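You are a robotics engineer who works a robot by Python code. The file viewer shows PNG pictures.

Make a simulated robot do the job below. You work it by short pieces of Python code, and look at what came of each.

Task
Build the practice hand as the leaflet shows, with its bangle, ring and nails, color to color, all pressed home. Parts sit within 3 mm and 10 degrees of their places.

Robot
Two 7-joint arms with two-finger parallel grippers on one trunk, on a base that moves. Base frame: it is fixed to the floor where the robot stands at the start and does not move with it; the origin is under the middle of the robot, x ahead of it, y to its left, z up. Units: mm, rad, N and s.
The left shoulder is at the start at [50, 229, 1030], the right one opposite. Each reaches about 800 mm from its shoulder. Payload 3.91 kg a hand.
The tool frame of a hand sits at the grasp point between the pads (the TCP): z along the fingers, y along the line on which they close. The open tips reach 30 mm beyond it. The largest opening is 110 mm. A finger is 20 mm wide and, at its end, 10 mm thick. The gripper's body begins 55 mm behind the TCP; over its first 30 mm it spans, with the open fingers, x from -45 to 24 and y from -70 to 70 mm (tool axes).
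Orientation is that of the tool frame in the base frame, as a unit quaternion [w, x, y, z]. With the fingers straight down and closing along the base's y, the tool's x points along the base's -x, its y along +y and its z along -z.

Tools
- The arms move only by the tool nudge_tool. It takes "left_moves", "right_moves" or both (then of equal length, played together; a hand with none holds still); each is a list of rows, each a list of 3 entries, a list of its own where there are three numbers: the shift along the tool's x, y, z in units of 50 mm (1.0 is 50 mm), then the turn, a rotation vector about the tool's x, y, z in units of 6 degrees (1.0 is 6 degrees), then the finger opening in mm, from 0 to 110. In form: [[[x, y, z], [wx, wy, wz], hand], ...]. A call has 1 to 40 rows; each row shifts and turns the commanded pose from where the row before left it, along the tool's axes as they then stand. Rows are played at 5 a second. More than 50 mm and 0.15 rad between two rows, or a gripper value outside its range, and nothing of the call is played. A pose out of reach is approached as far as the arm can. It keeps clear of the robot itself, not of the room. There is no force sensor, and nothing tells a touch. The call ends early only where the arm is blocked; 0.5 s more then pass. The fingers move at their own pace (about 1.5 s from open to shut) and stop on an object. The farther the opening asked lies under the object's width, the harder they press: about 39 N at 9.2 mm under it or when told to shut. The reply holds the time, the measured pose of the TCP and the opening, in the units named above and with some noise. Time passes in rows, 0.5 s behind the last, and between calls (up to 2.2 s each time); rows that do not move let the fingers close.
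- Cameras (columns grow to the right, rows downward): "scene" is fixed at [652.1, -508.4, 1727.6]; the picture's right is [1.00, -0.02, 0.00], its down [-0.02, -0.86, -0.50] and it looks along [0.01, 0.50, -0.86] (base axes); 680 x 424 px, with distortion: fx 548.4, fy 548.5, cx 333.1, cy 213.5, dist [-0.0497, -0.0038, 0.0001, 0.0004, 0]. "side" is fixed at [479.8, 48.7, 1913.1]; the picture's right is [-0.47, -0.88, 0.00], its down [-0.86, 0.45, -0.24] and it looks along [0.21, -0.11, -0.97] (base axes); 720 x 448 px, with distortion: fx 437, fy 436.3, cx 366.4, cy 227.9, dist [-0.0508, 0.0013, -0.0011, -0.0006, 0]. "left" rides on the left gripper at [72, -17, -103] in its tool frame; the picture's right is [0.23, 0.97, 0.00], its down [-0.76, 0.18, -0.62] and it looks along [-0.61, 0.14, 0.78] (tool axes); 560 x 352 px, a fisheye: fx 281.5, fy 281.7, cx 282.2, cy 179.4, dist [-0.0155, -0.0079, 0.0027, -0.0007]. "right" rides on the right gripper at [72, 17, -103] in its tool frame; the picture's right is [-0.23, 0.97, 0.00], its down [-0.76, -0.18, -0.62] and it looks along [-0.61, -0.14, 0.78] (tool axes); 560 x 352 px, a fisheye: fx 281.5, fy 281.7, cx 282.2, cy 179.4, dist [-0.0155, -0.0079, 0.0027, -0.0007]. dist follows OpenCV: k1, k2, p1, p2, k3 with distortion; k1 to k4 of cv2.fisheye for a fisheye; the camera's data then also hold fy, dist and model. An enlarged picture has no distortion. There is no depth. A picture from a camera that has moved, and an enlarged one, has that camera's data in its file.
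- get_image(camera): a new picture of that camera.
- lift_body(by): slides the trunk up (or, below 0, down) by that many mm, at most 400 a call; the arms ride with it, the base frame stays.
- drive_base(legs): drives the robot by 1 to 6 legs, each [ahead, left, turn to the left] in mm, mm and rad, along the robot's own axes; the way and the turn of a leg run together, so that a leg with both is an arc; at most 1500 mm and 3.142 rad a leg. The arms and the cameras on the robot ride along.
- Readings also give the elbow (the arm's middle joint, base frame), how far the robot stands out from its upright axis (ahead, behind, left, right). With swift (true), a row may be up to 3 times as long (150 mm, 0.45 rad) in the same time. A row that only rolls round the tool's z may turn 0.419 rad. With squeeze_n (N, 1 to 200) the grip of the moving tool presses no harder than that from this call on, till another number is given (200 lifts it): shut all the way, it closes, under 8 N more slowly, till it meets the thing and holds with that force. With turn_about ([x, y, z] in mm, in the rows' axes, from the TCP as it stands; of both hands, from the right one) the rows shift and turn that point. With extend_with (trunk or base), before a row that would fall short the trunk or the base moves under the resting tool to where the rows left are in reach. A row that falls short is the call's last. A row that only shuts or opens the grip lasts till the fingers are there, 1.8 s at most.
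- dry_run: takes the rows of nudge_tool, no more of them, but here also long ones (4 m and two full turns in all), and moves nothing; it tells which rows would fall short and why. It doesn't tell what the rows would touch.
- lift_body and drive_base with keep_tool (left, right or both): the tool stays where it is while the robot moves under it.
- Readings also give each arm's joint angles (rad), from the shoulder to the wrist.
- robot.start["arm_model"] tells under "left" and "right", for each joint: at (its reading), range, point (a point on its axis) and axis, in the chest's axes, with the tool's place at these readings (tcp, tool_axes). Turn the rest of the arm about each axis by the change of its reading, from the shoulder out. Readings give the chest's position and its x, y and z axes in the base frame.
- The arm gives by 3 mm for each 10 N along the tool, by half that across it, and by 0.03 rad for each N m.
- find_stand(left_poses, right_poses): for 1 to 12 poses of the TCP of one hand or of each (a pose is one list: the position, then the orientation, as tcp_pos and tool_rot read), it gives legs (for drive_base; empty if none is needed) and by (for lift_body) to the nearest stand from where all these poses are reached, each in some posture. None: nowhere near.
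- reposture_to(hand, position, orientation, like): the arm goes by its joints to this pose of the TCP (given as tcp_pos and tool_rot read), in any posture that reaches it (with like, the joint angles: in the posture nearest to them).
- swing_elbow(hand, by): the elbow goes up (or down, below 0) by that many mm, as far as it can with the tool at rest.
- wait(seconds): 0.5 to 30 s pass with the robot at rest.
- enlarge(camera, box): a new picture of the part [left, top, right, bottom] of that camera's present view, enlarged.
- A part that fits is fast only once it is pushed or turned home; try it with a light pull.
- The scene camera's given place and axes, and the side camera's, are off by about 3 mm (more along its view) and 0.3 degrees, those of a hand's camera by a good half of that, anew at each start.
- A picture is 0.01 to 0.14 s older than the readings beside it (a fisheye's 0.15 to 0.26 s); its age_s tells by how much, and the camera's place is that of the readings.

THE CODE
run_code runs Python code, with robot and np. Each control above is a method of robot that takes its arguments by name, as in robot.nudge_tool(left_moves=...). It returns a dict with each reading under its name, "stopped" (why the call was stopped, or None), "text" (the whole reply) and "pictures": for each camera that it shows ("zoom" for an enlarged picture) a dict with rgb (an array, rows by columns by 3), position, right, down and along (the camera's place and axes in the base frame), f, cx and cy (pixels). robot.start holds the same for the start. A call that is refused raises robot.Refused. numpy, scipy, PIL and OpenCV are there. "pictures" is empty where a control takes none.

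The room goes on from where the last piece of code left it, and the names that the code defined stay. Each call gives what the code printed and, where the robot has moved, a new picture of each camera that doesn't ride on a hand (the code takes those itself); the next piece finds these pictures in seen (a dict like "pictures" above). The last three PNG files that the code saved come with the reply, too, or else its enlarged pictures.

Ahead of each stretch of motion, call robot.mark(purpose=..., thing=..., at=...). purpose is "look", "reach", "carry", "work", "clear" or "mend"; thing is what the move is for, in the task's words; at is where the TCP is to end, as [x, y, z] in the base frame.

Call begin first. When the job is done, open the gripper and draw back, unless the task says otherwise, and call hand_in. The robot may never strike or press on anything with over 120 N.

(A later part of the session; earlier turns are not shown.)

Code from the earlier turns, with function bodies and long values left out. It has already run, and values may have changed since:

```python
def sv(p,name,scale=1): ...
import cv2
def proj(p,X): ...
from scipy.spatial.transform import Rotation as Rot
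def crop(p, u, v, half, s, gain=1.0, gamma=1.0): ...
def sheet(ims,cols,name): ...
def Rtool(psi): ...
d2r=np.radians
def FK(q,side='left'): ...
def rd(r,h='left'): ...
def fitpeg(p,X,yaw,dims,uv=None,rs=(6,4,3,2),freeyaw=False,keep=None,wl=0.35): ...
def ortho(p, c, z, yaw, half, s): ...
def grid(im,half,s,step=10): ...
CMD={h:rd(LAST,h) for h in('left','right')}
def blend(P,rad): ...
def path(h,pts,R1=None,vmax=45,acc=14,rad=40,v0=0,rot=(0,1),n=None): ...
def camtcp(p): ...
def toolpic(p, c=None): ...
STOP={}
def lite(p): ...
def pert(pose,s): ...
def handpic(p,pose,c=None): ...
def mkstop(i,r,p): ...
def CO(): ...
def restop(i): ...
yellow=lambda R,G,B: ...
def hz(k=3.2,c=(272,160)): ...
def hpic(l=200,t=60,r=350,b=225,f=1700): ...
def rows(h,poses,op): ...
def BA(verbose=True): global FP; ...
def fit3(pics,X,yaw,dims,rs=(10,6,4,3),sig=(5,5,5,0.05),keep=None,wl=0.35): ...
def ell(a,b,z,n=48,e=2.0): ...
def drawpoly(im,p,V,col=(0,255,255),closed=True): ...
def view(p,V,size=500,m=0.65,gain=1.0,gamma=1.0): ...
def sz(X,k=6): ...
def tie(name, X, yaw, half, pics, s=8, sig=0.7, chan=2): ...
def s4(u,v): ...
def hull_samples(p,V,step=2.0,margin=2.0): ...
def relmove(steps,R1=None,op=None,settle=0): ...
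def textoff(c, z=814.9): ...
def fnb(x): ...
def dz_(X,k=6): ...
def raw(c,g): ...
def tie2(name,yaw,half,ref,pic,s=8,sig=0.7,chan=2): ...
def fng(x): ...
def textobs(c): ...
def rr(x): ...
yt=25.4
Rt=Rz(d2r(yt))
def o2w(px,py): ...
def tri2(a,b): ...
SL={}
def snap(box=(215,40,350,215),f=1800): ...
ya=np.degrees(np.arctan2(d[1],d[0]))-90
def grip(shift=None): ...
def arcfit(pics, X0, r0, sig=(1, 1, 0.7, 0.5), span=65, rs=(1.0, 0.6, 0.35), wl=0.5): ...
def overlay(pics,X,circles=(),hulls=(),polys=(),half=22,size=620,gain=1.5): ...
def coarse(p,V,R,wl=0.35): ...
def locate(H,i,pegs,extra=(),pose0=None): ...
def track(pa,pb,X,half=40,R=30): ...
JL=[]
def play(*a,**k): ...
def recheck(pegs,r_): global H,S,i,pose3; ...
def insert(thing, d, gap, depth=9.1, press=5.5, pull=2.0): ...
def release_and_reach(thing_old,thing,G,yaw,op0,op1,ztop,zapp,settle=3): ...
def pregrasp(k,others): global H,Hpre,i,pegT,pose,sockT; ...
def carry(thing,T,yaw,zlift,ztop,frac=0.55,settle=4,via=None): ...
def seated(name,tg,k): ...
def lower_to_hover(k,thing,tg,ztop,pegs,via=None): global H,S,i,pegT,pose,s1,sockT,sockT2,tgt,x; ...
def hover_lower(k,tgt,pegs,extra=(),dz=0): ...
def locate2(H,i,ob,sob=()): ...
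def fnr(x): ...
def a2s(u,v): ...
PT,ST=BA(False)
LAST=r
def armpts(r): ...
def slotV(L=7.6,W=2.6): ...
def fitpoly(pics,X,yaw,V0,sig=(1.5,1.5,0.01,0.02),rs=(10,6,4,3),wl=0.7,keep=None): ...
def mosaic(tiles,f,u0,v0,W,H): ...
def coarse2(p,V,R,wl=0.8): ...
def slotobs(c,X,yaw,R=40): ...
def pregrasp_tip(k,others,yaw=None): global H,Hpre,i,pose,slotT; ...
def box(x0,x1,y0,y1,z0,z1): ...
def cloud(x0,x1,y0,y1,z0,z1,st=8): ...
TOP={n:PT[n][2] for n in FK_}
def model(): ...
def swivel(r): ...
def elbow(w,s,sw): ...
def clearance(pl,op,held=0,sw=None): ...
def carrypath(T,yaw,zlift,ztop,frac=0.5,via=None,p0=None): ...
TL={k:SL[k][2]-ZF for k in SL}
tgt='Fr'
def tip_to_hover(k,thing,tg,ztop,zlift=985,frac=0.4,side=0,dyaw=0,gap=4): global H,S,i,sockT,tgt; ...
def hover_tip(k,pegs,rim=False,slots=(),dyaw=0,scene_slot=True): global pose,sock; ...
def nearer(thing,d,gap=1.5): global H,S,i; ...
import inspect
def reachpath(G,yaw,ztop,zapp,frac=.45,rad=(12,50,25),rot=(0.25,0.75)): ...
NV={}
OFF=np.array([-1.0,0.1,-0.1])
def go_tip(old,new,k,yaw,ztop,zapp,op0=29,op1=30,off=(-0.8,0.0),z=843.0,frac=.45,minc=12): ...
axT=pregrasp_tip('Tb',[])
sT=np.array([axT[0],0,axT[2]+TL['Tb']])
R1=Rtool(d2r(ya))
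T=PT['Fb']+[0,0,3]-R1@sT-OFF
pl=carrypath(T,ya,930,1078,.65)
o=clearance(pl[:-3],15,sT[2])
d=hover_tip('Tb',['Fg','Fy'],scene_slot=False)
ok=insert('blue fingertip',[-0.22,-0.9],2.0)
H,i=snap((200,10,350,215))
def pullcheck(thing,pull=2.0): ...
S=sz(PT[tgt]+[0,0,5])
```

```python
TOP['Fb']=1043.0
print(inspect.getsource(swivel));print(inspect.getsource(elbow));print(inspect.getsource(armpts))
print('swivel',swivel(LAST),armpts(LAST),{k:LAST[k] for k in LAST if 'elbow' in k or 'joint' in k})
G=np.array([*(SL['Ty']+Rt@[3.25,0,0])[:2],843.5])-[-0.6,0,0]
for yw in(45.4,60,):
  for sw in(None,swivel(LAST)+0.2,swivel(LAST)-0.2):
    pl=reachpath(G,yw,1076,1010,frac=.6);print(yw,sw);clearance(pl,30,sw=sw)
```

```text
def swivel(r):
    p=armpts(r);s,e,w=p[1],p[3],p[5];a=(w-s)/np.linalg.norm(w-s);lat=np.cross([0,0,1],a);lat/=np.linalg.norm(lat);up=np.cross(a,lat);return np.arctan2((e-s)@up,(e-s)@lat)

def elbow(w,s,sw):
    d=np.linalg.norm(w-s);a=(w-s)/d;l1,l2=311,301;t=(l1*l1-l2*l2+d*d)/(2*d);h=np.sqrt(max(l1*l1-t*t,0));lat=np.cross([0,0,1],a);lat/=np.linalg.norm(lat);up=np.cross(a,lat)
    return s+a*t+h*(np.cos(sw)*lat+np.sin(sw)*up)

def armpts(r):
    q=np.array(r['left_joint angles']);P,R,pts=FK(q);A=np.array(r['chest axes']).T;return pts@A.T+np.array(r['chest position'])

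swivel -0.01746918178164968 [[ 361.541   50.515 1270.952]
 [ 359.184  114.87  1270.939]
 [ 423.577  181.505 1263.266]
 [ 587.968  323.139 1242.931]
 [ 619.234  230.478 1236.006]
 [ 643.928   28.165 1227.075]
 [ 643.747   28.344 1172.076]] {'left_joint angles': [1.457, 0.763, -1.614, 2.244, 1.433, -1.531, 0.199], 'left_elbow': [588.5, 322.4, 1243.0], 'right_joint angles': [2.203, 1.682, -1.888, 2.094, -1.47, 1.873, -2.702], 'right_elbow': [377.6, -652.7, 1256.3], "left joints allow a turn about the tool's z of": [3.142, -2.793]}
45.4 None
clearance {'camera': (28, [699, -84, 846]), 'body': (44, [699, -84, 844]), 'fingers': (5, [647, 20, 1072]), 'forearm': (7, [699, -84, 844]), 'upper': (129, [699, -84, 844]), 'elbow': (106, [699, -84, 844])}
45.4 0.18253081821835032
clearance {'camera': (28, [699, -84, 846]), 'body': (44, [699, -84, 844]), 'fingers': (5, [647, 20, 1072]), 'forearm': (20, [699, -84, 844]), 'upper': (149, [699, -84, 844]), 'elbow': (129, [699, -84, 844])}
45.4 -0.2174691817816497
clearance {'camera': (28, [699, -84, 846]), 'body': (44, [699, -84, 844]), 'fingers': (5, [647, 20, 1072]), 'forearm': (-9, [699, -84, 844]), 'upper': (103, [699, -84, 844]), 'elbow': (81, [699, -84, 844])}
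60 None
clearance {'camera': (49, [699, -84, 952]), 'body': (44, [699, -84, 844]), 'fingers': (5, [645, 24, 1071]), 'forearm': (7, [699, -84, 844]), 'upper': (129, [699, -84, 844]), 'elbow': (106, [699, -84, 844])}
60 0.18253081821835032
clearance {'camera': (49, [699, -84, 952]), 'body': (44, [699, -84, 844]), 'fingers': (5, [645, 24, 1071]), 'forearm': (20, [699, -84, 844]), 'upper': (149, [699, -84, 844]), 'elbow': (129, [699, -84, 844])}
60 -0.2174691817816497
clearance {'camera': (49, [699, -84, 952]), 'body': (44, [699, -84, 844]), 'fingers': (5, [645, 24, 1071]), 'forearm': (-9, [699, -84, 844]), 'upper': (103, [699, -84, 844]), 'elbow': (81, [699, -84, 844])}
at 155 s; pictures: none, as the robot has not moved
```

```python
import io,contextlib
def quietclr(*a,**k):
    with contextlib.redirect_stdout(io.StringIO()): return clearance(*a,**k)
def endclr(G,yw,sw,tops):
    keep=dict(TOP);TOP.update(tops);c0=CMD['left'];CMD['left']=(G+[0,0,60],Rtool(d2r(yw)))
    o=quietclr([(G,Rtool(d2r(yw)))],30,sw=sw);CMD['left']=c0;TOP.update(keep);return {k:o[k][0] for k in('camera','body','forearm','elbow')}
s=armpts(LAST)[1]
full={'Fg':1047,'Fy':1038}
for sw in(-0.1,0.1,0.3,0.5,0.7,0.9):
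    e=elbow(G+[0,0,190],s,sw)
    print(sw,np.round(e),'Ty',endclr(G,45.4,sw,{})['forearm'],'Nb',endclr(np.array([650.3,-108.7,861]),yt,sw,full),'Ng',endclr(np.array([666.1,-142.5,861]),yt,sw,{**full,'Fb':1066})['forearm'],'Ny',endclr(np.array([682.1,-176.4,861]),yt,sw,{**full,'Fb':1066,'Fg':1072})['forearm'])
print(robot.start['arm_model']['left'])
```

```text
-0.1 [ 626.  191. 1132.] Ty 0 Nb {'camera': 48, 'body': 57, 'forearm': 9, 'elbow': 74} Ng -2 Ny 11
0.1 [ 644.  181. 1166.] Ty 16 Nb {'camera': 48, 'body': 57, 'forearm': 26, 'elbow': 94} Ng 21 Ny 35
0.3 [ 658.  164. 1200.] Ty 26 Nb {'camera': 48, 'body': 57, 'forearm': 41, 'elbow': 119} Ng 42 Ny 58
0.5 [ 667.  140. 1232.] Ty 35 Nb {'camera': 48, 'body': 57, 'forearm': 52, 'elbow': 141} Ng 61 Ny 80
0.7 [ 670.  112. 1260.] Ty 42 Nb {'camera': 48, 'body': 57, 'forearm': 61, 'elbow': 163} Ng 78 Ny 98
0.9 [ 668.   80. 1284.] Ty 48 Nb {'camera': 48, 'body': 57, 'forearm': 67, 'elbow': 185} Ng 93 Ny 115
{'at': [1.92073, 0.40492, -1.31196, 1.37497, 1.83574, -2.0101, 1.0725], 'range': [[-1.15192, 2.96706], [-0.40143, 2.56563], [-2.56563, 2.56563], [0.03491, 2.51327], [-2.86234, 2.86234], [-2.00713, 2.00713], [-3.00197, 3.00197]], 'point': [[50.0, 164.6, 0.0], [50.0, 229.0, 0.0], [130.3, 265.6, 29.3], [323.1, 333.3, 105.1], [380.5, 268.2, 150.7], [468.8, 106.0, 237.4], [468.8, 106.0, 182.4]], 'axis': [[0.0, -1.0, 0.0], [-0.3429, 0.0, 0.9394], [-0.8634, -0.3939, -0.3152], [0.4262, -0.2352, -0.8735], [-0.4327, 0.795, -0.4252], [-0.8783, -0.4781, 0.0001], [0.0001, 0.0, 1.0]], 'slides': [False, False, False, False, False, False, False], 'tcp': [468.8, 106.0, 47.4], 'tool_axes': [[-1.0, -0.0001, 0.0001], [-0.0001, 1.0, 0.0], [-0.0001, 0.0, -1.0]]}
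at 155 s; pictures: none, as the robot has not moved
```

```python
pl=reachpath(G,45.4,1076,1010,frac=.6)
print(' '.join(str(np.round(p).astype(int).tolist()) for p,R in pl))
```

```text
[643, 29, 1046] [643, 29, 1061] [648, 18, 1075] [662, -11, 1074] [678, -43, 1060] [691, -68, 1032] [698, -83, 997] [699, -84, 957] [699, -84, 918] [699, -84, 886] [699, -84, 863] [699, -84, 849] [699, -84, 844]
at 155 s; pictures: none, as the robot has not moved
```

```python
for t,c,m,q,ch in JL[-45:]:
    r_={'left_joint angles':q,'chest axes':LAST['chest axes'],'chest position':ch}
    print(round(t,1),np.round(c).astype(int),round(swivel(r_),3),np.round(q,2),round(ch[2],1))
dr=robot.dry_run(left_moves=rows('left',pl,30));print(dr['text']);print([k for k in dr])
```

```text
73.4 [ 636   52 1011] 0.033 [ 1.66  0.86 -1.59  2.31  1.65 -1.57  0.16] 1181.6
74.5 [ 636   52 1002] 0.033 [ 1.65  0.86 -1.6   2.3   1.63 -1.56  0.16] 1181.1
75.4 [ 636   52 1010] 0.032 [ 1.66  0.86 -1.6   2.31  1.64 -1.56  0.16] 1180.2
76.3 [ 636   52 1010] 0.031 [ 1.66  0.86 -1.59  2.3   1.64 -1.57  0.16] 1180.4
80.2 [ 815 -195  853] 0.041 [ 1.36 -0.18 -1.75  0.89  1.5  -1.33 -0.06] 1181.9
81.4 [ 816 -194  853] 0.041 [ 1.36 -0.18 -1.75  0.88  1.5  -1.33 -0.07] 1181.9
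85.7 [ 628   74 1020] 0.004 [ 1.65  0.95 -1.55  2.34  1.67 -1.6   0.11] 1182.4
87.2 [ 628   75 1008] 0.006 [ 1.62  0.96 -1.56  2.35  1.63 -1.58  0.1 ] 1182.4
88.3 [628  75 999] 0.005 [ 1.61  0.96 -1.57  2.35  1.61 -1.58  0.1 ] 1183.0
89.2 [ 628   75 1008] 0.004 [ 1.61  0.96 -1.56  2.35  1.62 -1.58  0.11] 1183.1
89.8 [ 628   75 1008] 0.006 [ 1.62  0.96 -1.56  2.35  1.62 -1.59  0.11] 1183.5
93.3 [ 781 -125  852] 0.05 [ 1.38  0.11 -1.76  1.33  1.43 -1.33  0.09] 1180.9
94.1 [ 781 -125  852] 0.05 [ 1.38  0.11 -1.76  1.33  1.43 -1.33  0.09] 1180.9
98.4 [619 101 981] 0.014 [ 1.57  1.06 -1.61  2.39  1.55 -1.55  0.04] 1177.7
99.9 [620 100 971] 0.018 [ 1.55  1.06 -1.62  2.39  1.51 -1.53  0.04] 1177.7
101.0 [620 100 961] 0.018 [ 1.54  1.06 -1.62  2.38  1.5  -1.52  0.04] 1178.2
101.9 [620 100 969] 0.018 [ 1.54  1.06 -1.62  2.38  1.5  -1.53  0.04] 1178.6
102.8 [620 100 969] 0.016 [ 1.54  1.06 -1.62  2.38  1.5  -1.53  0.04] 1178.9
106.3 [502 362 833] 0.393 [ 1.44  1.94 -2.07  2.15  1.23 -1.03 -0.99] 1180.5
107.4 [503 362 832] 0.393 [ 1.44  1.94 -2.07  2.15  1.23 -1.03 -0.99] 1180.5
111.7 [ 642   30 1036] -0.009 [ 1.66  0.77 -1.49  2.25  1.71 -1.64  0.2 ] 1178.8
113.4 [ 643   31 1029] -0.01 [ 1.64  0.77 -1.5   2.25  1.69 -1.64  0.19] 1178.7
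115.7 [643  31 986] 0.01 [ 1.59  0.77 -1.58  2.26  1.58 -1.57  0.2 ] 1176.7
116.4 [643  31 988] 0.01 [ 1.59  0.77 -1.58  2.26  1.58 -1.57  0.2 ] 1176.4
121.1 [ 714 -119  843] -0.044 [ 1.16  0.14 -1.83  1.43  1.18 -1.23  0.24] 1271.1
122.3 [ 716 -118  843] -0.045 [ 1.16  0.15 -1.82  1.43  1.18 -1.23  0.24] 1271.1
126.4 [ 619  101 1003] 0.036 [ 1.39  1.05 -1.7   2.35  1.31 -1.44  0.04] 1273.0
127.7 [ 621  100 1000] 0.036 [ 1.38  1.04 -1.7   2.34  1.3  -1.43  0.04] 1273.0
128.6 [620 100 994] 0.039 [ 1.37  1.04 -1.71  2.33  1.28 -1.42  0.04] 1272.9
129.7 [620 100 985] 0.041 [ 1.36  1.04 -1.71  2.33  1.27 -1.41  0.03] 1273.4
130.6 [620 100 992] 0.04 [ 1.36  1.04 -1.71  2.33  1.27 -1.42  0.03] 1273.1
131.2 [620 100 992] 0.039 [ 1.36  1.04 -1.71  2.33  1.27 -1.42  0.03] 1273.3
135.3 [ 748 -187  843] -0.083 [ 1.14 -0.11 -1.79  1.06  1.26 -1.23  0.1 ] 1270.8
136.1 [ 748 -187  843] -0.083 [ 1.14 -0.11 -1.79  1.06  1.26 -1.23  0.1 ] 1270.8
139.6 [ 651    6 1042] -0.019 [ 1.47  0.68 -1.61  2.2   1.44 -1.53  0.24] 1273.3
140.9 [ 651    5 1033] -0.02 [ 1.45  0.67 -1.63  2.19  1.42 -1.52  0.24] 1273.3
142.0 [ 651    5 1024] -0.022 [ 1.44  0.67 -1.63  2.18  1.41 -1.51  0.23] 1274.2
142.9 [ 651    5 1031] -0.022 [ 1.44  0.68 -1.63  2.19  1.41 -1.52  0.24] 1273.7
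143.5 [ 651    5 1031] -0.022 [ 1.44  0.68 -1.63  2.19  1.41 -1.52  0.23] 1274.0
147.0 [ 731 -153  843] -0.075 [ 1.14  0.03 -1.8   1.26  1.22 -1.23  0.17] 1270.1
147.8 [ 731 -153  843] -0.074 [ 1.14  0.02 -1.8   1.25  1.22 -1.23  0.18] 1270.1
151.5 [ 643   30 1050] -0.015 [ 1.48  0.77 -1.6   2.25  1.47 -1.54  0.19] 1273.0
152.6 [ 643   29 1043] -0.016 [ 1.47  0.76 -1.61  2.24  1.44 -1.53  0.2 ] 1273.0
153.7 [ 643   29 1033] -0.016 [ 1.46  0.76 -1.62  2.24  1.43 -1.53  0.2 ] 1272.8
154.6 [ 643   29 1041] -0.017 [ 1.46  0.76 -1.61  2.24  1.43 -1.53  0.2 ] 1271.0
every row is in reach
['stopped', 'text', 'every row is in reach', 'pictures']
at 155 s; pictures: scene, side
```

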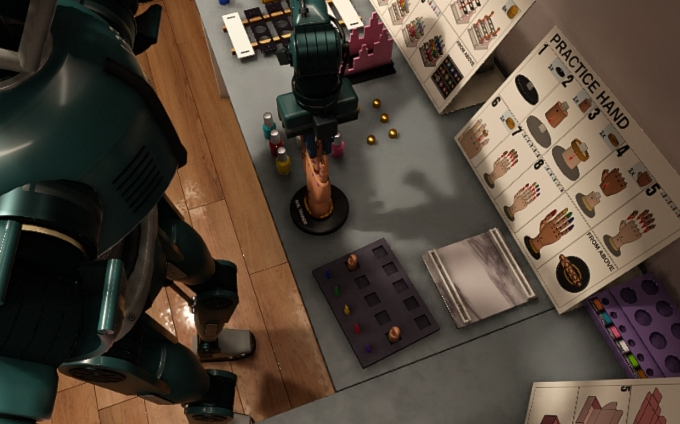

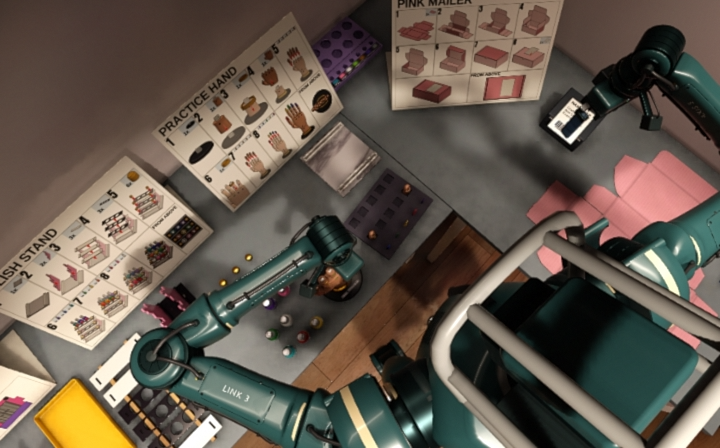

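```python
A_=np.array(LAST['chest axes']).T
def fkw(q,ch):
    P,R,pts=FK(q);return A_@P+ch,A_@R
def jac(q,ch):
    p0,R0=fkw(q,ch);J=np.zeros((6,7))
    for j in range(7):
        qq=q.copy();qq[j]+=1e-5;p,R=fkw(qq,ch);J[:3,j]=(p-p0)/1e-5;J[3:,j]=Rot.from_matrix(R@R0.T).as_rotvec()/1e-5
    return J
def simik(q,ch,pl,p_start):
    q=q.copy();p0,R0=fkw(q,ch);off=p0-p_start[0];out=[];prev=p_start
    for p1,R1 in pl:
        for t in np.linspace(0,1,5)[1:]:
            p=prev[0]+(p1-prev[0])*t+off
            for _ in range(2):
                pc,Rc=fkw(q,ch);e=np.concatenate([p-pc,Rot.from_matrix(R1@Rc.T).as_rotvec()]);q+=np.linalg.pinv(jac(q,ch))@e
        prev=(p1,R1);out.append(q.copy())
    return out
def swq(q,ch): return swivel({'left_joint angles':q,'chest axes':LAST['chest axes'],'chest position':ch})
for a,b,y0,y1 in((143.5,147.0,ya,yt),(131.2,135.3,ya,yt),(147.8,151.5,yt,ya)):
    ja=min(JL,key=lambda j:abs(j[0]-a));jb=min(JL,key=lambda j:abs(j[0]-b))
    plx=[(ja[1]+(jb[1]-ja[1])*t,Rtool(d2r(y0+(y1-y0)*t))) for t in np.linspace(0,1,9)[1:]]
    qs=simik(ja[3],ja[4],plx,(ja[1],None));print(np.round(qs[-1],2),np.round(jb[3],2),round(swq(qs[-1],ja[4]),3),round(swq(jb[3],jb[4]),3))
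```

```text
[ 1.12  0.03 -1.77  1.25  1.19 -1.25  0.17] [ 1.14  0.03 -1.8   1.26  1.22 -1.23  0.17] -0.112 -0.075
[ 1.09 -0.11 -1.72  1.05  1.19 -1.27  0.09] [ 1.14 -0.11 -1.79  1.06  1.26 -1.23  0.1 ] -0.17 -0.083
[ 1.53  0.77 -1.64  2.25  1.48 -1.51  0.2 ] [ 1.48  0.77 -1.6   2.25  1.47 -1.54  0.19] 0.018 -0.015
at 155 s; pictures: none, as the robot has not moved
```

```python
p0,R0=CMD['left'];robot.mark(purpose='clear',thing='blue fingertip',at=list(map(float,p0)));play([(p0,R0)],30,quiet=True)
robot.mark(purpose='reach',thing='yellow fingertip (elbow raised to clear the practice hand)',at=list(map(float,G)))
r=robot.swing_elbow(hand='left',by=120);print(r['text'][:600]);LAST=r if isinstance(LAST,dict) else LAST
print('swivel',swivel(r),rd(r)[0]-p0)
```

```text
clock: 156.7
left_tcp_pos: [642.4, 27.8, 1040.3]
left_tool_rot: [-0.003, 0.586, 0.811, 0.001]
left_opening: 30.3
left_joint angles: [1.993, 0.623, -2.173, 2.244, 1.642, -1.1, 0.211]
left_elbow: [594.4, 290.6, 1365.2]
right_tcp_pos: [641.1, -538.8, 1158.8]
right_tool_rot: [0.001, -0.018, 1.0, 0.001]
right_opening: 109.8
right_joint angles: [2.206, 1.679, -1.883, 2.093, -1.464, 1.88, -2.7]
right_elbow: [377.8, -652.7, 1255.4]
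trunk travel left (down, up): [-491.0, 12.0]
robot x, y, heading: [317.1, -116.5, 0.036]
stands out: [392.0, 295.0, 467.0, 599.0]
chest position: [316.5, -116.2, 1269.8]
ch
swivel 0.46271006455085123 [-0.113 -1.065 -0.7  ]
at 157 s; pictures: scene, side
```

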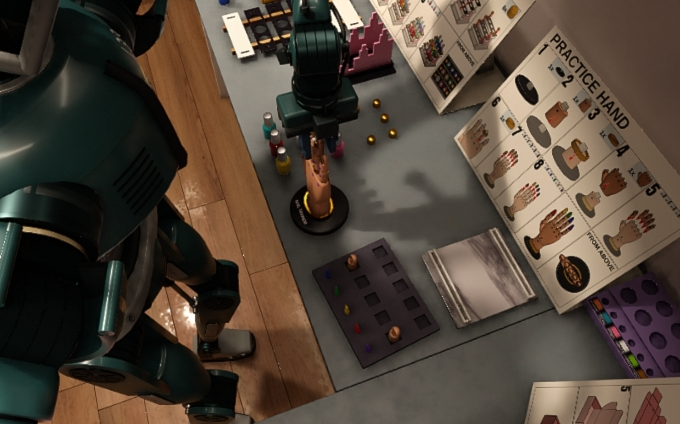

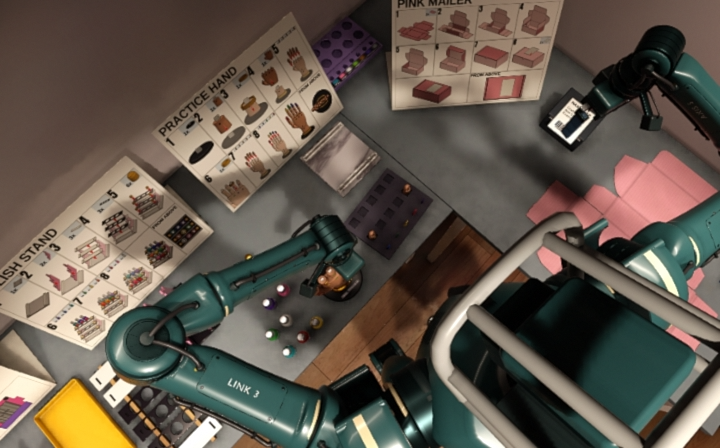

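```python
G1=G+[0,0,38.5]
pl=reachpath(G1,45.4,1078,1010,frac=.6,rot=(0.25,0.7));o=clearance(pl,30,sw=-0.1)
print(' '.join(str(np.round(p).astype(int).tolist()) for p,R in pl))
assert o['forearm'][0]>15 and o['camera'][0]>15 and o['fingers'][0]>3
robot.mark(purpose='reach',thing='yellow fingertip',at=list(map(float,G)))
r=play(pl+[pl[-1]]*3,30);print('swivel',swivel(r))
H,i=snap((215,40,350,225));c=handpic(H,STOP[i])
X2,y,im=slotobs(c,SL['Ty'],yt);pose=locate2(H,i,[(SL['Ty'],proj(c,X2),1.2)]);print(np.round(pose[1].T@(SL['Ty']+Rt@[3.25,0,0]-pose[0]),2),np.round(pose[0]-CMD['left'][0],2),y)
clearance([(G,CMD['left'][1])],30)
sheet([cv2.resize(H['rgb'],None,fx=.6,fy=.6),im],2,'a.png')
```

```text
clearance {'camera': (30, [699, -84, 882]), 'body': (44, [699, -84, 882]), 'fingers': (5, [645, 24, 1069]), 'forearm': (26, [699, -84, 882]), 'upper': (137, [699, -84, 882]), 'elbow': (115, [699, -84, 882])}
[643, 29, 1046] [643, 29, 1061] [648, 19, 1077] [662, -10, 1076] [678, -43, 1062] [690, -68, 1033] [698, -83, 998] [699, -84, 958] [699, -84, 926] [699, -84, 902] [699, -84, 887] [699, -84, 882]
t 159.7 cmd [698.53 -83.91 882.  ] meas-cmd [-0.53 -0.39 -1.8 ] rot [ 1.8 -0.8  1.4] open 30.3 stop None
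swivel 0.479577117231288
stop 42 true-cmd [-0.65 -0.22 -1.45] yaw 45.46 tilt [1.2 1.8]
hand fix [-0.36 -0.85  0.05 -0.61  0.26  0.03] res [-0.3  0. ]
[ 0.45  0.97 53.51] [-1.01 -1.08 -1.4 ] 24.10977178195701
clearance {'camera': (28, [699, -84, 844]), 'body': (44, [699, -84, 844]), 'fingers': (79, [699, -84, 872]), 'forearm': (34, [699, -84, 844]), 'upper': (169, [699, -84, 844]), 'elbow': (146, [699, -84, 844])}
at 160 s; pictures: scene, side, a.png
```

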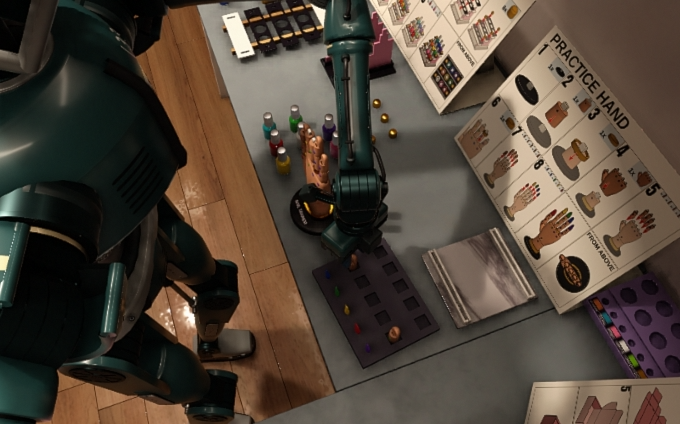

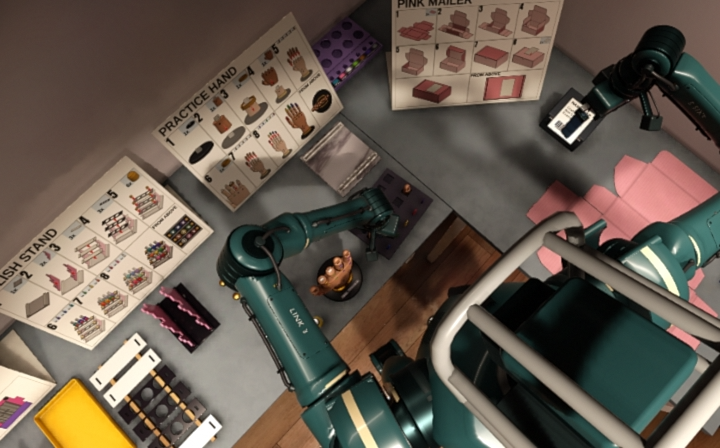

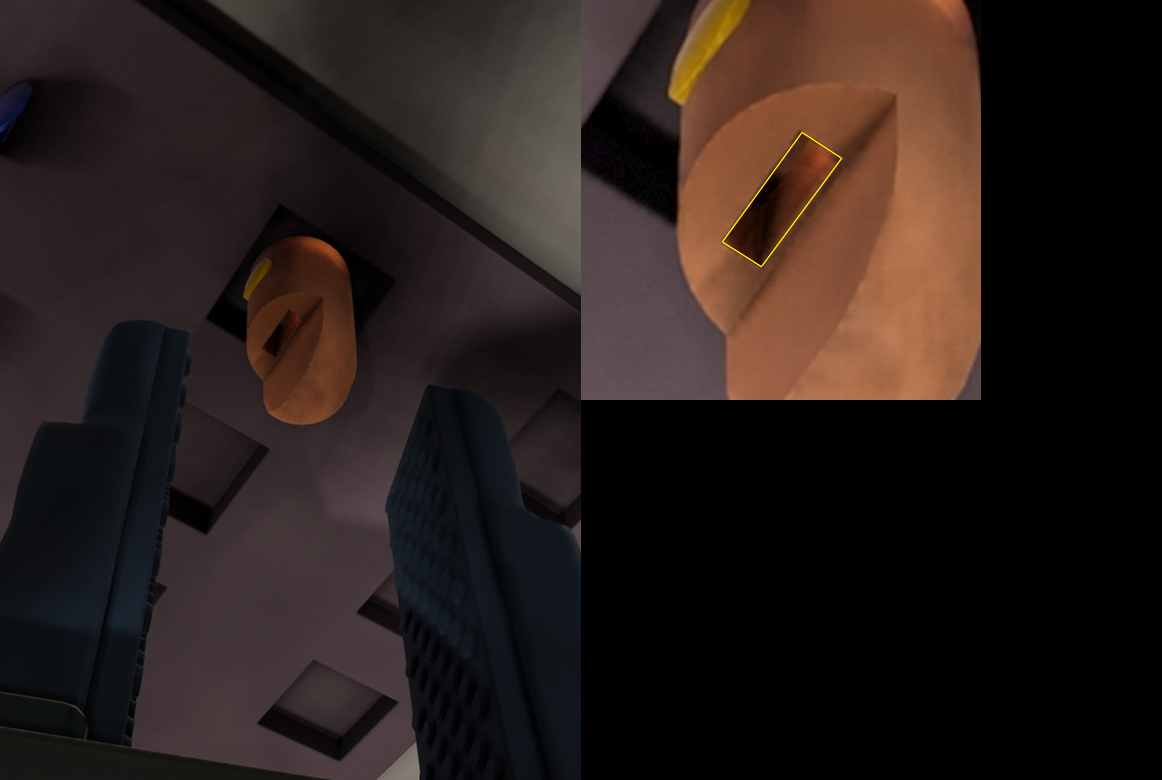

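```python
Hw,iw=snap((130,10,280,225));NV[i]=(Hw,pose)
G=np.array([*(CMD['left'][0][:2]+[0.4,0.9]),844.5])
robot.mark(purpose='reach',thing='yellow fingertip',at=list(map(float,G)))
pl=path('left',[G],acc=9);r=play(pl+[pl[-1]]*3,30)
H,i=snap((215,40,350,225));axT=pregrasp_tip('Ty',[])
Hw,iw=snap((130,10,280,225));NV[i]=(Hw,pose);sv(Hw,'b.png')
```

```text
stop 43 true-cmd [-0.65 -0.23 -1.45] yaw 45.46 tilt [1.2 1.8]
t 161.2 cmd [698.93 -83.01 844.5 ] meas-cmd [-0.43 -0.29 -1.2 ] rot [ 1.8 -0.8  1.4] open 30.3 stop None
stop 44 true-cmd [-0.59 -0.09 -0.8 ] yaw 45.54 tilt [1.2 1.4]
hand fix [-0.7  -0.13 -0.22 -0.02  0.14 -0.01] res [-0.1 -0.2]
axis in tool [-0.69 -0.31 16.39] true-cmd [-1.29 -0.22 -1.02]
stop 45 true-cmd [-0.59 -0.09 -0.81] yaw 45.54 tilt [1.2 1.4]
at 161 s; pictures: scene, side, a.png, b.png
```

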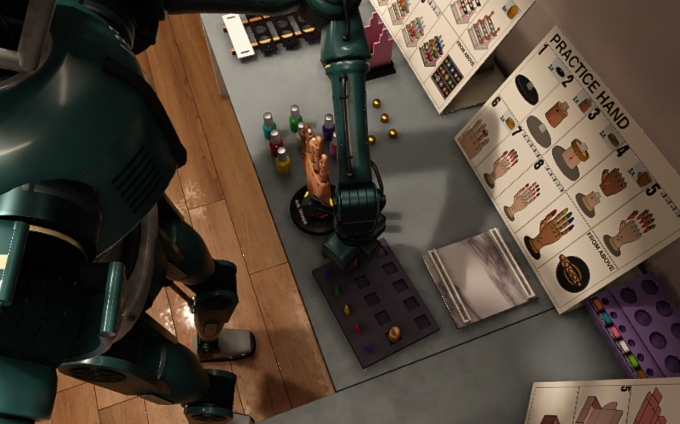

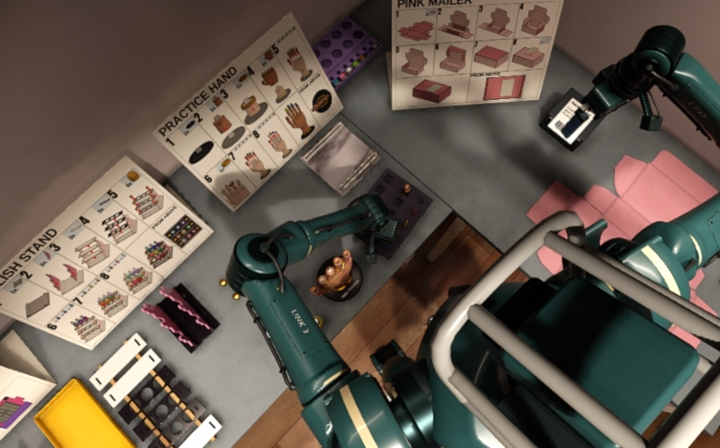

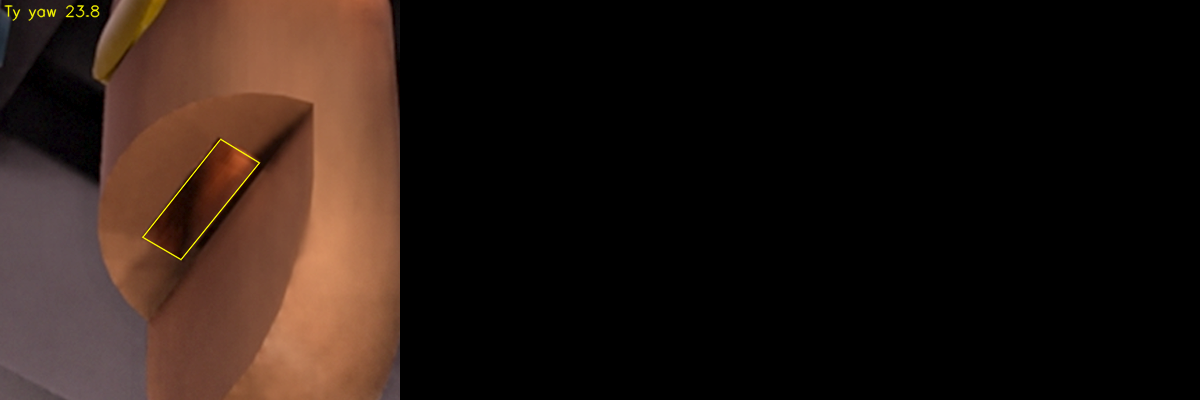

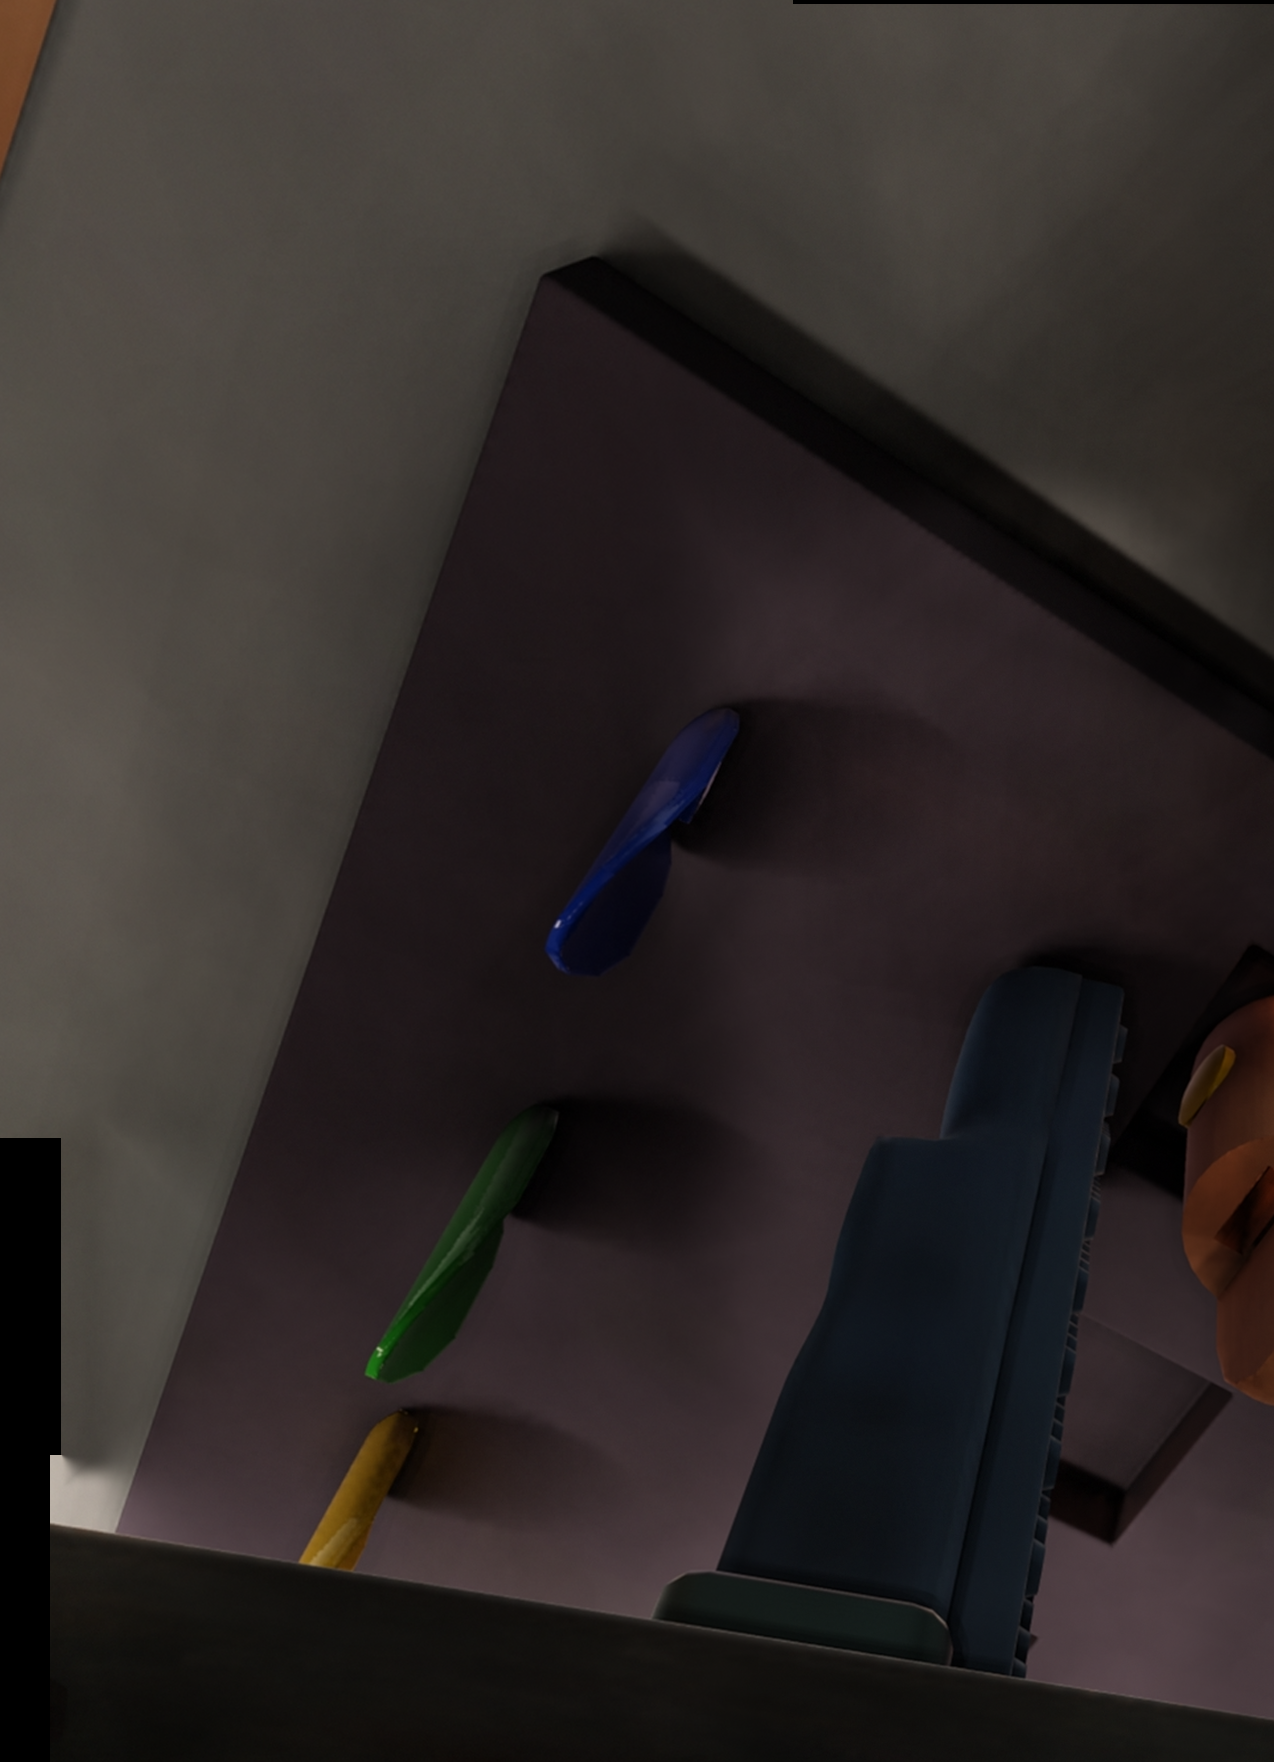

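```python
sT=np.array([axT[0],0,axT[2]+TL['Ty']]);R1=Rtool(d2r(ya+21));T=PT['Fy']+[0,0,4]-R1@sT-OFF;print(T)
pl=carrypath(T,ya+21,1020,1095,.4);print(' '.join(str(np.round(p).astype(int).tolist()) for p,R in pl));o=clearance(pl[:-3],16,sT[2])
assert o['held'][0]>5 and o['fingers'][0]>5 and o['forearm'][0]>20 and o['camera'][0]>20
OFF=np.array([-0.9,0.1,-0.6])
tip_to_hover('Ty','yellow fingertip','Fy',1095,zlift=1020,frac=0.4,gap=3.5,dyaw=21)
d=hover_tip('Ty',[],rim=True,dyaw=21,scene_slot=False);print(d)
```

```text
[ 627.194   76.197 1050.243]
[699, -83, 850] [699, -83, 863] [699, -83, 884] [699, -83, 914] [699, -83, 951] [699, -83, 992] [694, -72, 1030] [684, -49, 1060] [670, -20, 1084] [655, 15, 1094] [639, 50, 1095] [628, 75, 1090] [627, 76, 1069] [627, 76, 1055] [627, 76, 1050]
clearance {'camera': (27, [699, -83, 846]), 'body': (43, [699, -83, 846]), 'fingers': (18, [651, 24, 1095]), 'forearm': (32, [699, -83, 846]), 'upper': (166, [699, -83, 846]), 'elbow': (144, [699, -83, 846]), 'held': (8, [647, 33, 1095])}
t 162.0 cmd [698.93 -83.01 844.5 ] meas-cmd [-0.43 -0.29 -1.2 ] rot [ 1.8 -0.8  1.4] open 15.8 stop None
clearance {'camera': (27, [699, -83, 846]), 'body': (43, [699, -83, 846]), 'fingers': (18, [651, 24, 1095]), 'forearm': (32, [699, -83, 846]), 'upper': (166, [699, -83, 846]), 'elbow': (144, [699, -83, 846]), 'held': (8, [647, 33, 1095])}
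t 165.9 cmd [ 627.09   76.2  1050.24] meas-cmd [-0.89 -0.2  -2.14] rot [-1.8  0.9  2.1] open 15.8 stop None
stop 46 true-cmd [-1.45  0.31 -1.91] yaw 39.29 tilt [-0.9 -0.9]
hand fix [-0.05 -0.2   0.02 -0.62  0.17 -0.24] res [ 0.2  0.2 -0.3 -0.2]
rim [ 0.47 -0.33 -0.  ] 0.06
hand fix [-0.4   0.06 -0.29 -1.91 -1.31  0.31] res [ 0.2  0.4 -0.3 -0.  -0.  -0.6]
fix [-0.42  0.07 -0.3  -2.   -1.42  0.25 -0.27  0.05 -0.16] res [ 0.2  0.3 -0.3 -0.1  0.  -0.4 -0.1 -0.1] slot yaw 19.5
to go by slot [ 0.74  0.02 -2.04] by rim [ 0.93 -0.06 -2.04] r 8.5 0.05 true-cmd [-1.87  0.38 -2.21]
[ 0.834 -0.021 -2.045]
at 166 s; pictures: scene, side, a.png, b.png
```

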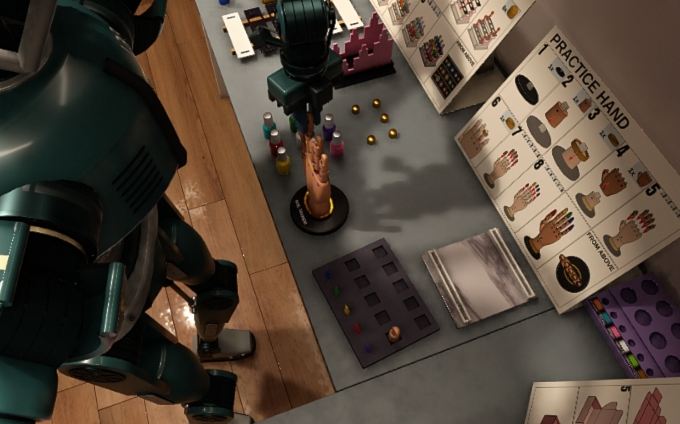

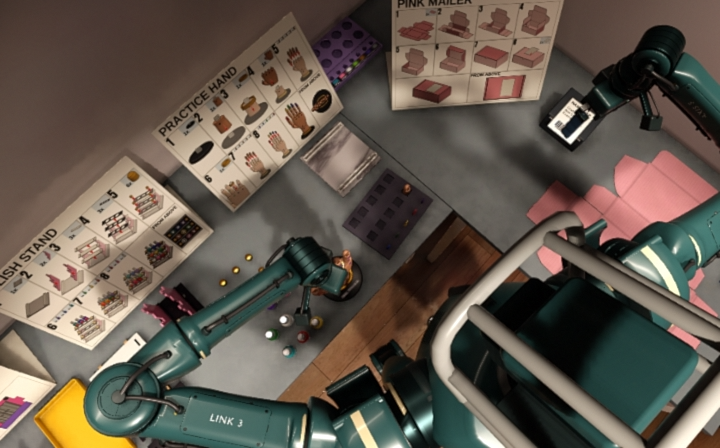

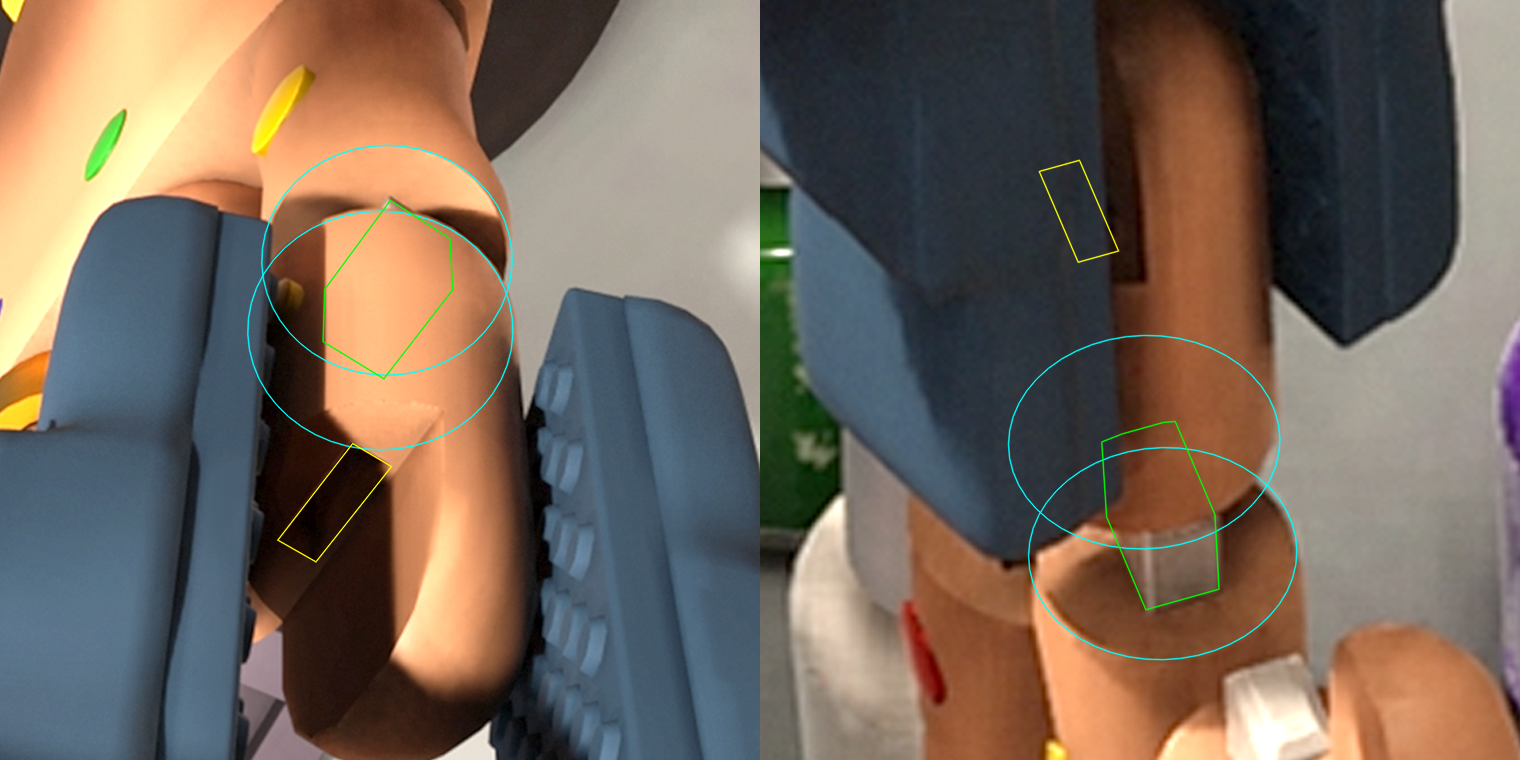

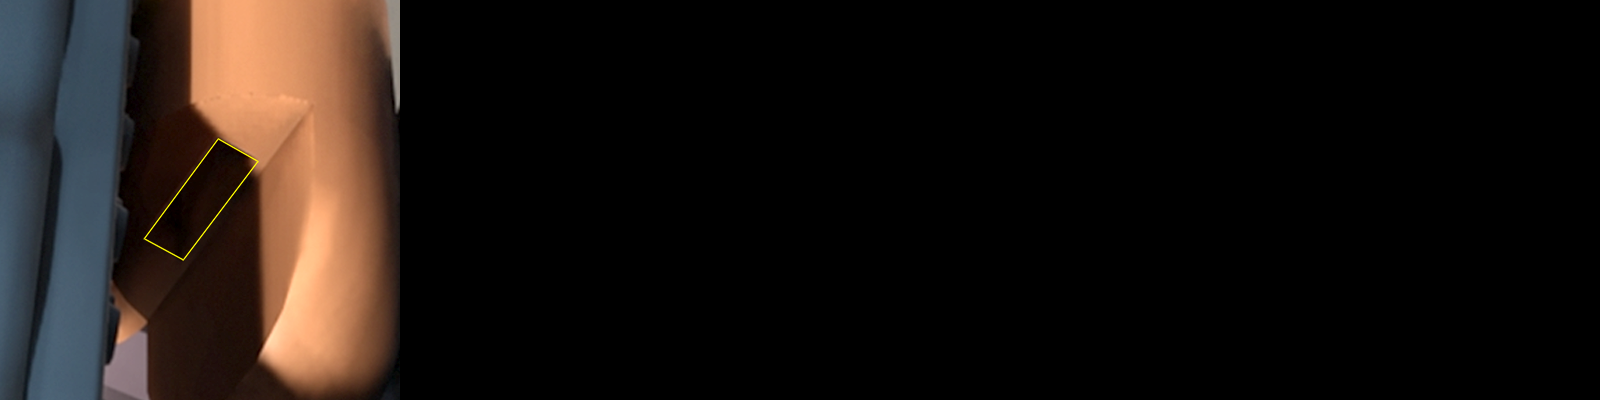

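```python
def insert(thing,d,gap,depth=9.1,press=5.8,pull=2.5,tol=1.8):
    z0=rd(LAST)[0][2];e0=z0-CMD['left'][0][2];d=np.array([d[0],d[1],0]);seat=z0-gap-depth
    at=[float(CMD['left'][0][0]+d[0]),float(CMD['left'][0][1]+d[1]),float(seat)]
    robot.mark(purpose='carry',thing=thing,at=at)
    zs=np.linspace(0,gap+depth*0.55,int(np.ceil((gap+depth*0.55)/2.0))+1)[1:]
    r=relmove([d+[0,0,-z] for z in zs]);lag=rd(r)[0][2]-CMD['left'][0][2]-e0
    if lag>2.6: print('CAUGHT, lag',lag);return False
    robot.mark(purpose='work',thing='press home: '+thing,at=at)
    tot=CMD['left'][0][2]+e0-(seat-press);r=relmove([[0,0,-z] for z in np.linspace(0,tot,5)[1:]],settle=1);z1=rd(r)[0][2]
    print('pressed: above expected seat by %.2f'%(z1-seat))
    if z1-seat>tol: return False
    return pullcheck(thing,pull)<0.7
ok=insert('yellow fingertip',[0.85,-0.25],2.4,pull=3.0);print(ok,CMD['left'][0],rd(LAST)[0])
H,i=snap((200,10,350,215));S=sz(PT[tgt]+[0,0,5])
sheet([cv2.resize(H['rgb'],None,fx=.6,fy=.6),crop(S,340,212,(110,150),3.0,gain=1.4,gamma=0.8)['rgb']],2,'b.png')
```

```text
t 167.0 cmd [ 627.94   75.95 1042.84] meas-cmd [-0.84  0.95 -0.44] rot [-1.8  0.9 -0.6] open 15.8 stop None
t 168.2 cmd [ 627.94   75.95 1032.94] meas-cmd [-0.04 -0.45  3.96] rot [ 1.8 -0.9 -0.6] open 15.8 stop None
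pressed: above expected seat by 0.30
t 169.0 cmd [ 627.94   75.95 1039.9 ] meas-cmd [ 0.16 -0.15 -2.9 ] rot [ 2.7  0.9 -0.6] open 15.8 stop None
pulled: gave 0.10
True [ 627.944   75.947 1039.9  ] [ 628.1   75.8 1037. ]
stop 47 true-cmd [-0.26 -0.04 -2.81] yaw 39.21 tilt [-1.1  0.9]
at 169 s; pictures: scene, side, b.png
```

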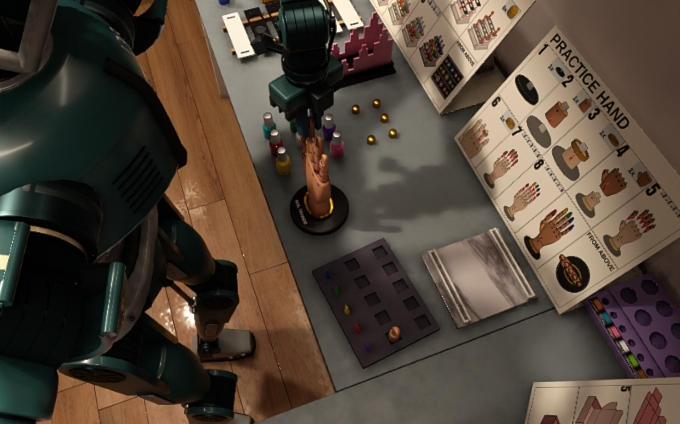

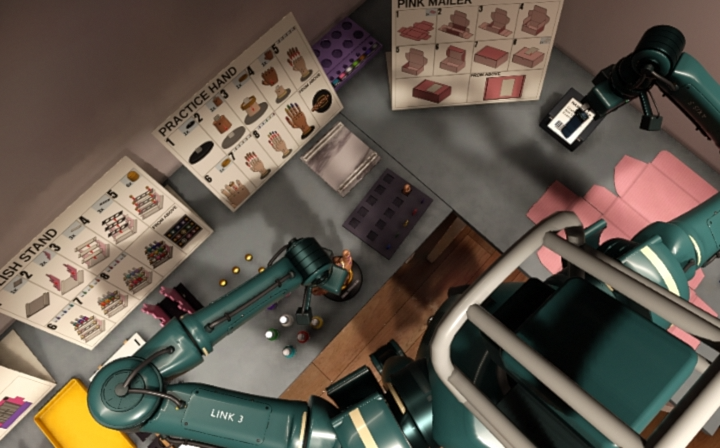

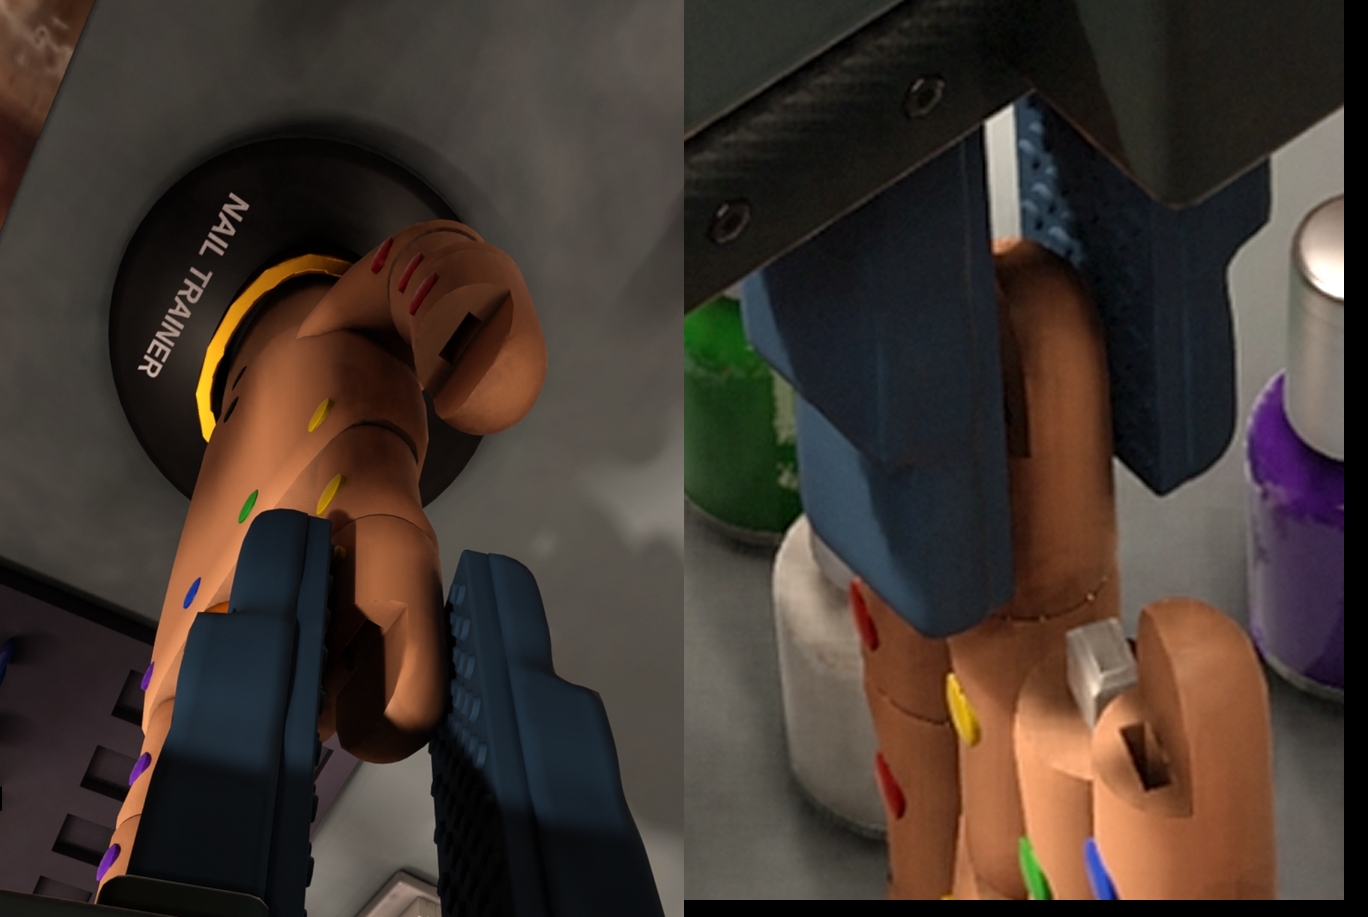

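```python
TOP['Fy']=1039.0
r=go_tip('yellow fingertip','green fingertip','Tg',yt,1088,925,z=844.5,frac=.35,off=(-0.7,-0.1))
H,i=snap((215,40,350,225));axT=pregrasp_tip('Tg',[]);print(swivel(LAST))
Hw,iw=snap((130,10,280,225));NV[i]=(Hw,pose);sv(Hw,'b.png')
```

```text
clearance {'camera': (89, [717, -119, 1007]), 'body': (50, [628, 76, 1041]), 'fingers': (4, [628, 76, 1041]), 'forearm': (87, [764, -221, 844]), 'upper': (89, [764, -221, 844]), 'elbow': (64, [764, -221, 844])}
[628, 76, 1046] [628, 76, 1061] [630, 72, 1086] [644, 41, 1085] [661, 3, 1082] [678, -33, 1070] [693, -65, 1050] [706, -96, 1026] [720, -126, 1001] [734, -157, 977] [748, -187, 952] [761, -215, 925] [764, -221, 891] [764, -221, 866] [764, -221, 850] [764, -221, 844]
t 173.7 cmd [ 763.75 -221.34  844.5 ] meas-cmd [-1.25  0.84 -2.8 ] rot [2.8 0.6 5.8] open 30.0 stop None
stop 48 true-cmd [-1.23  0.64 -2.79] yaw 25.62 tilt [-0.6  3.7]
hand fix [-0.22 -0.57  0.14 -0.09  0.04  0.01] res [-0.1  0.1]
axis in tool [-0.52  0.59 11.51] true-cmd [-1.45  0.07 -2.65]
0.1988722551406756
stop 49 true-cmd [-1.23  0.65 -2.79] yaw 25.62 tilt [-0.6  3.7]
at 174 s; pictures: scene, side, a.png, b.png
```

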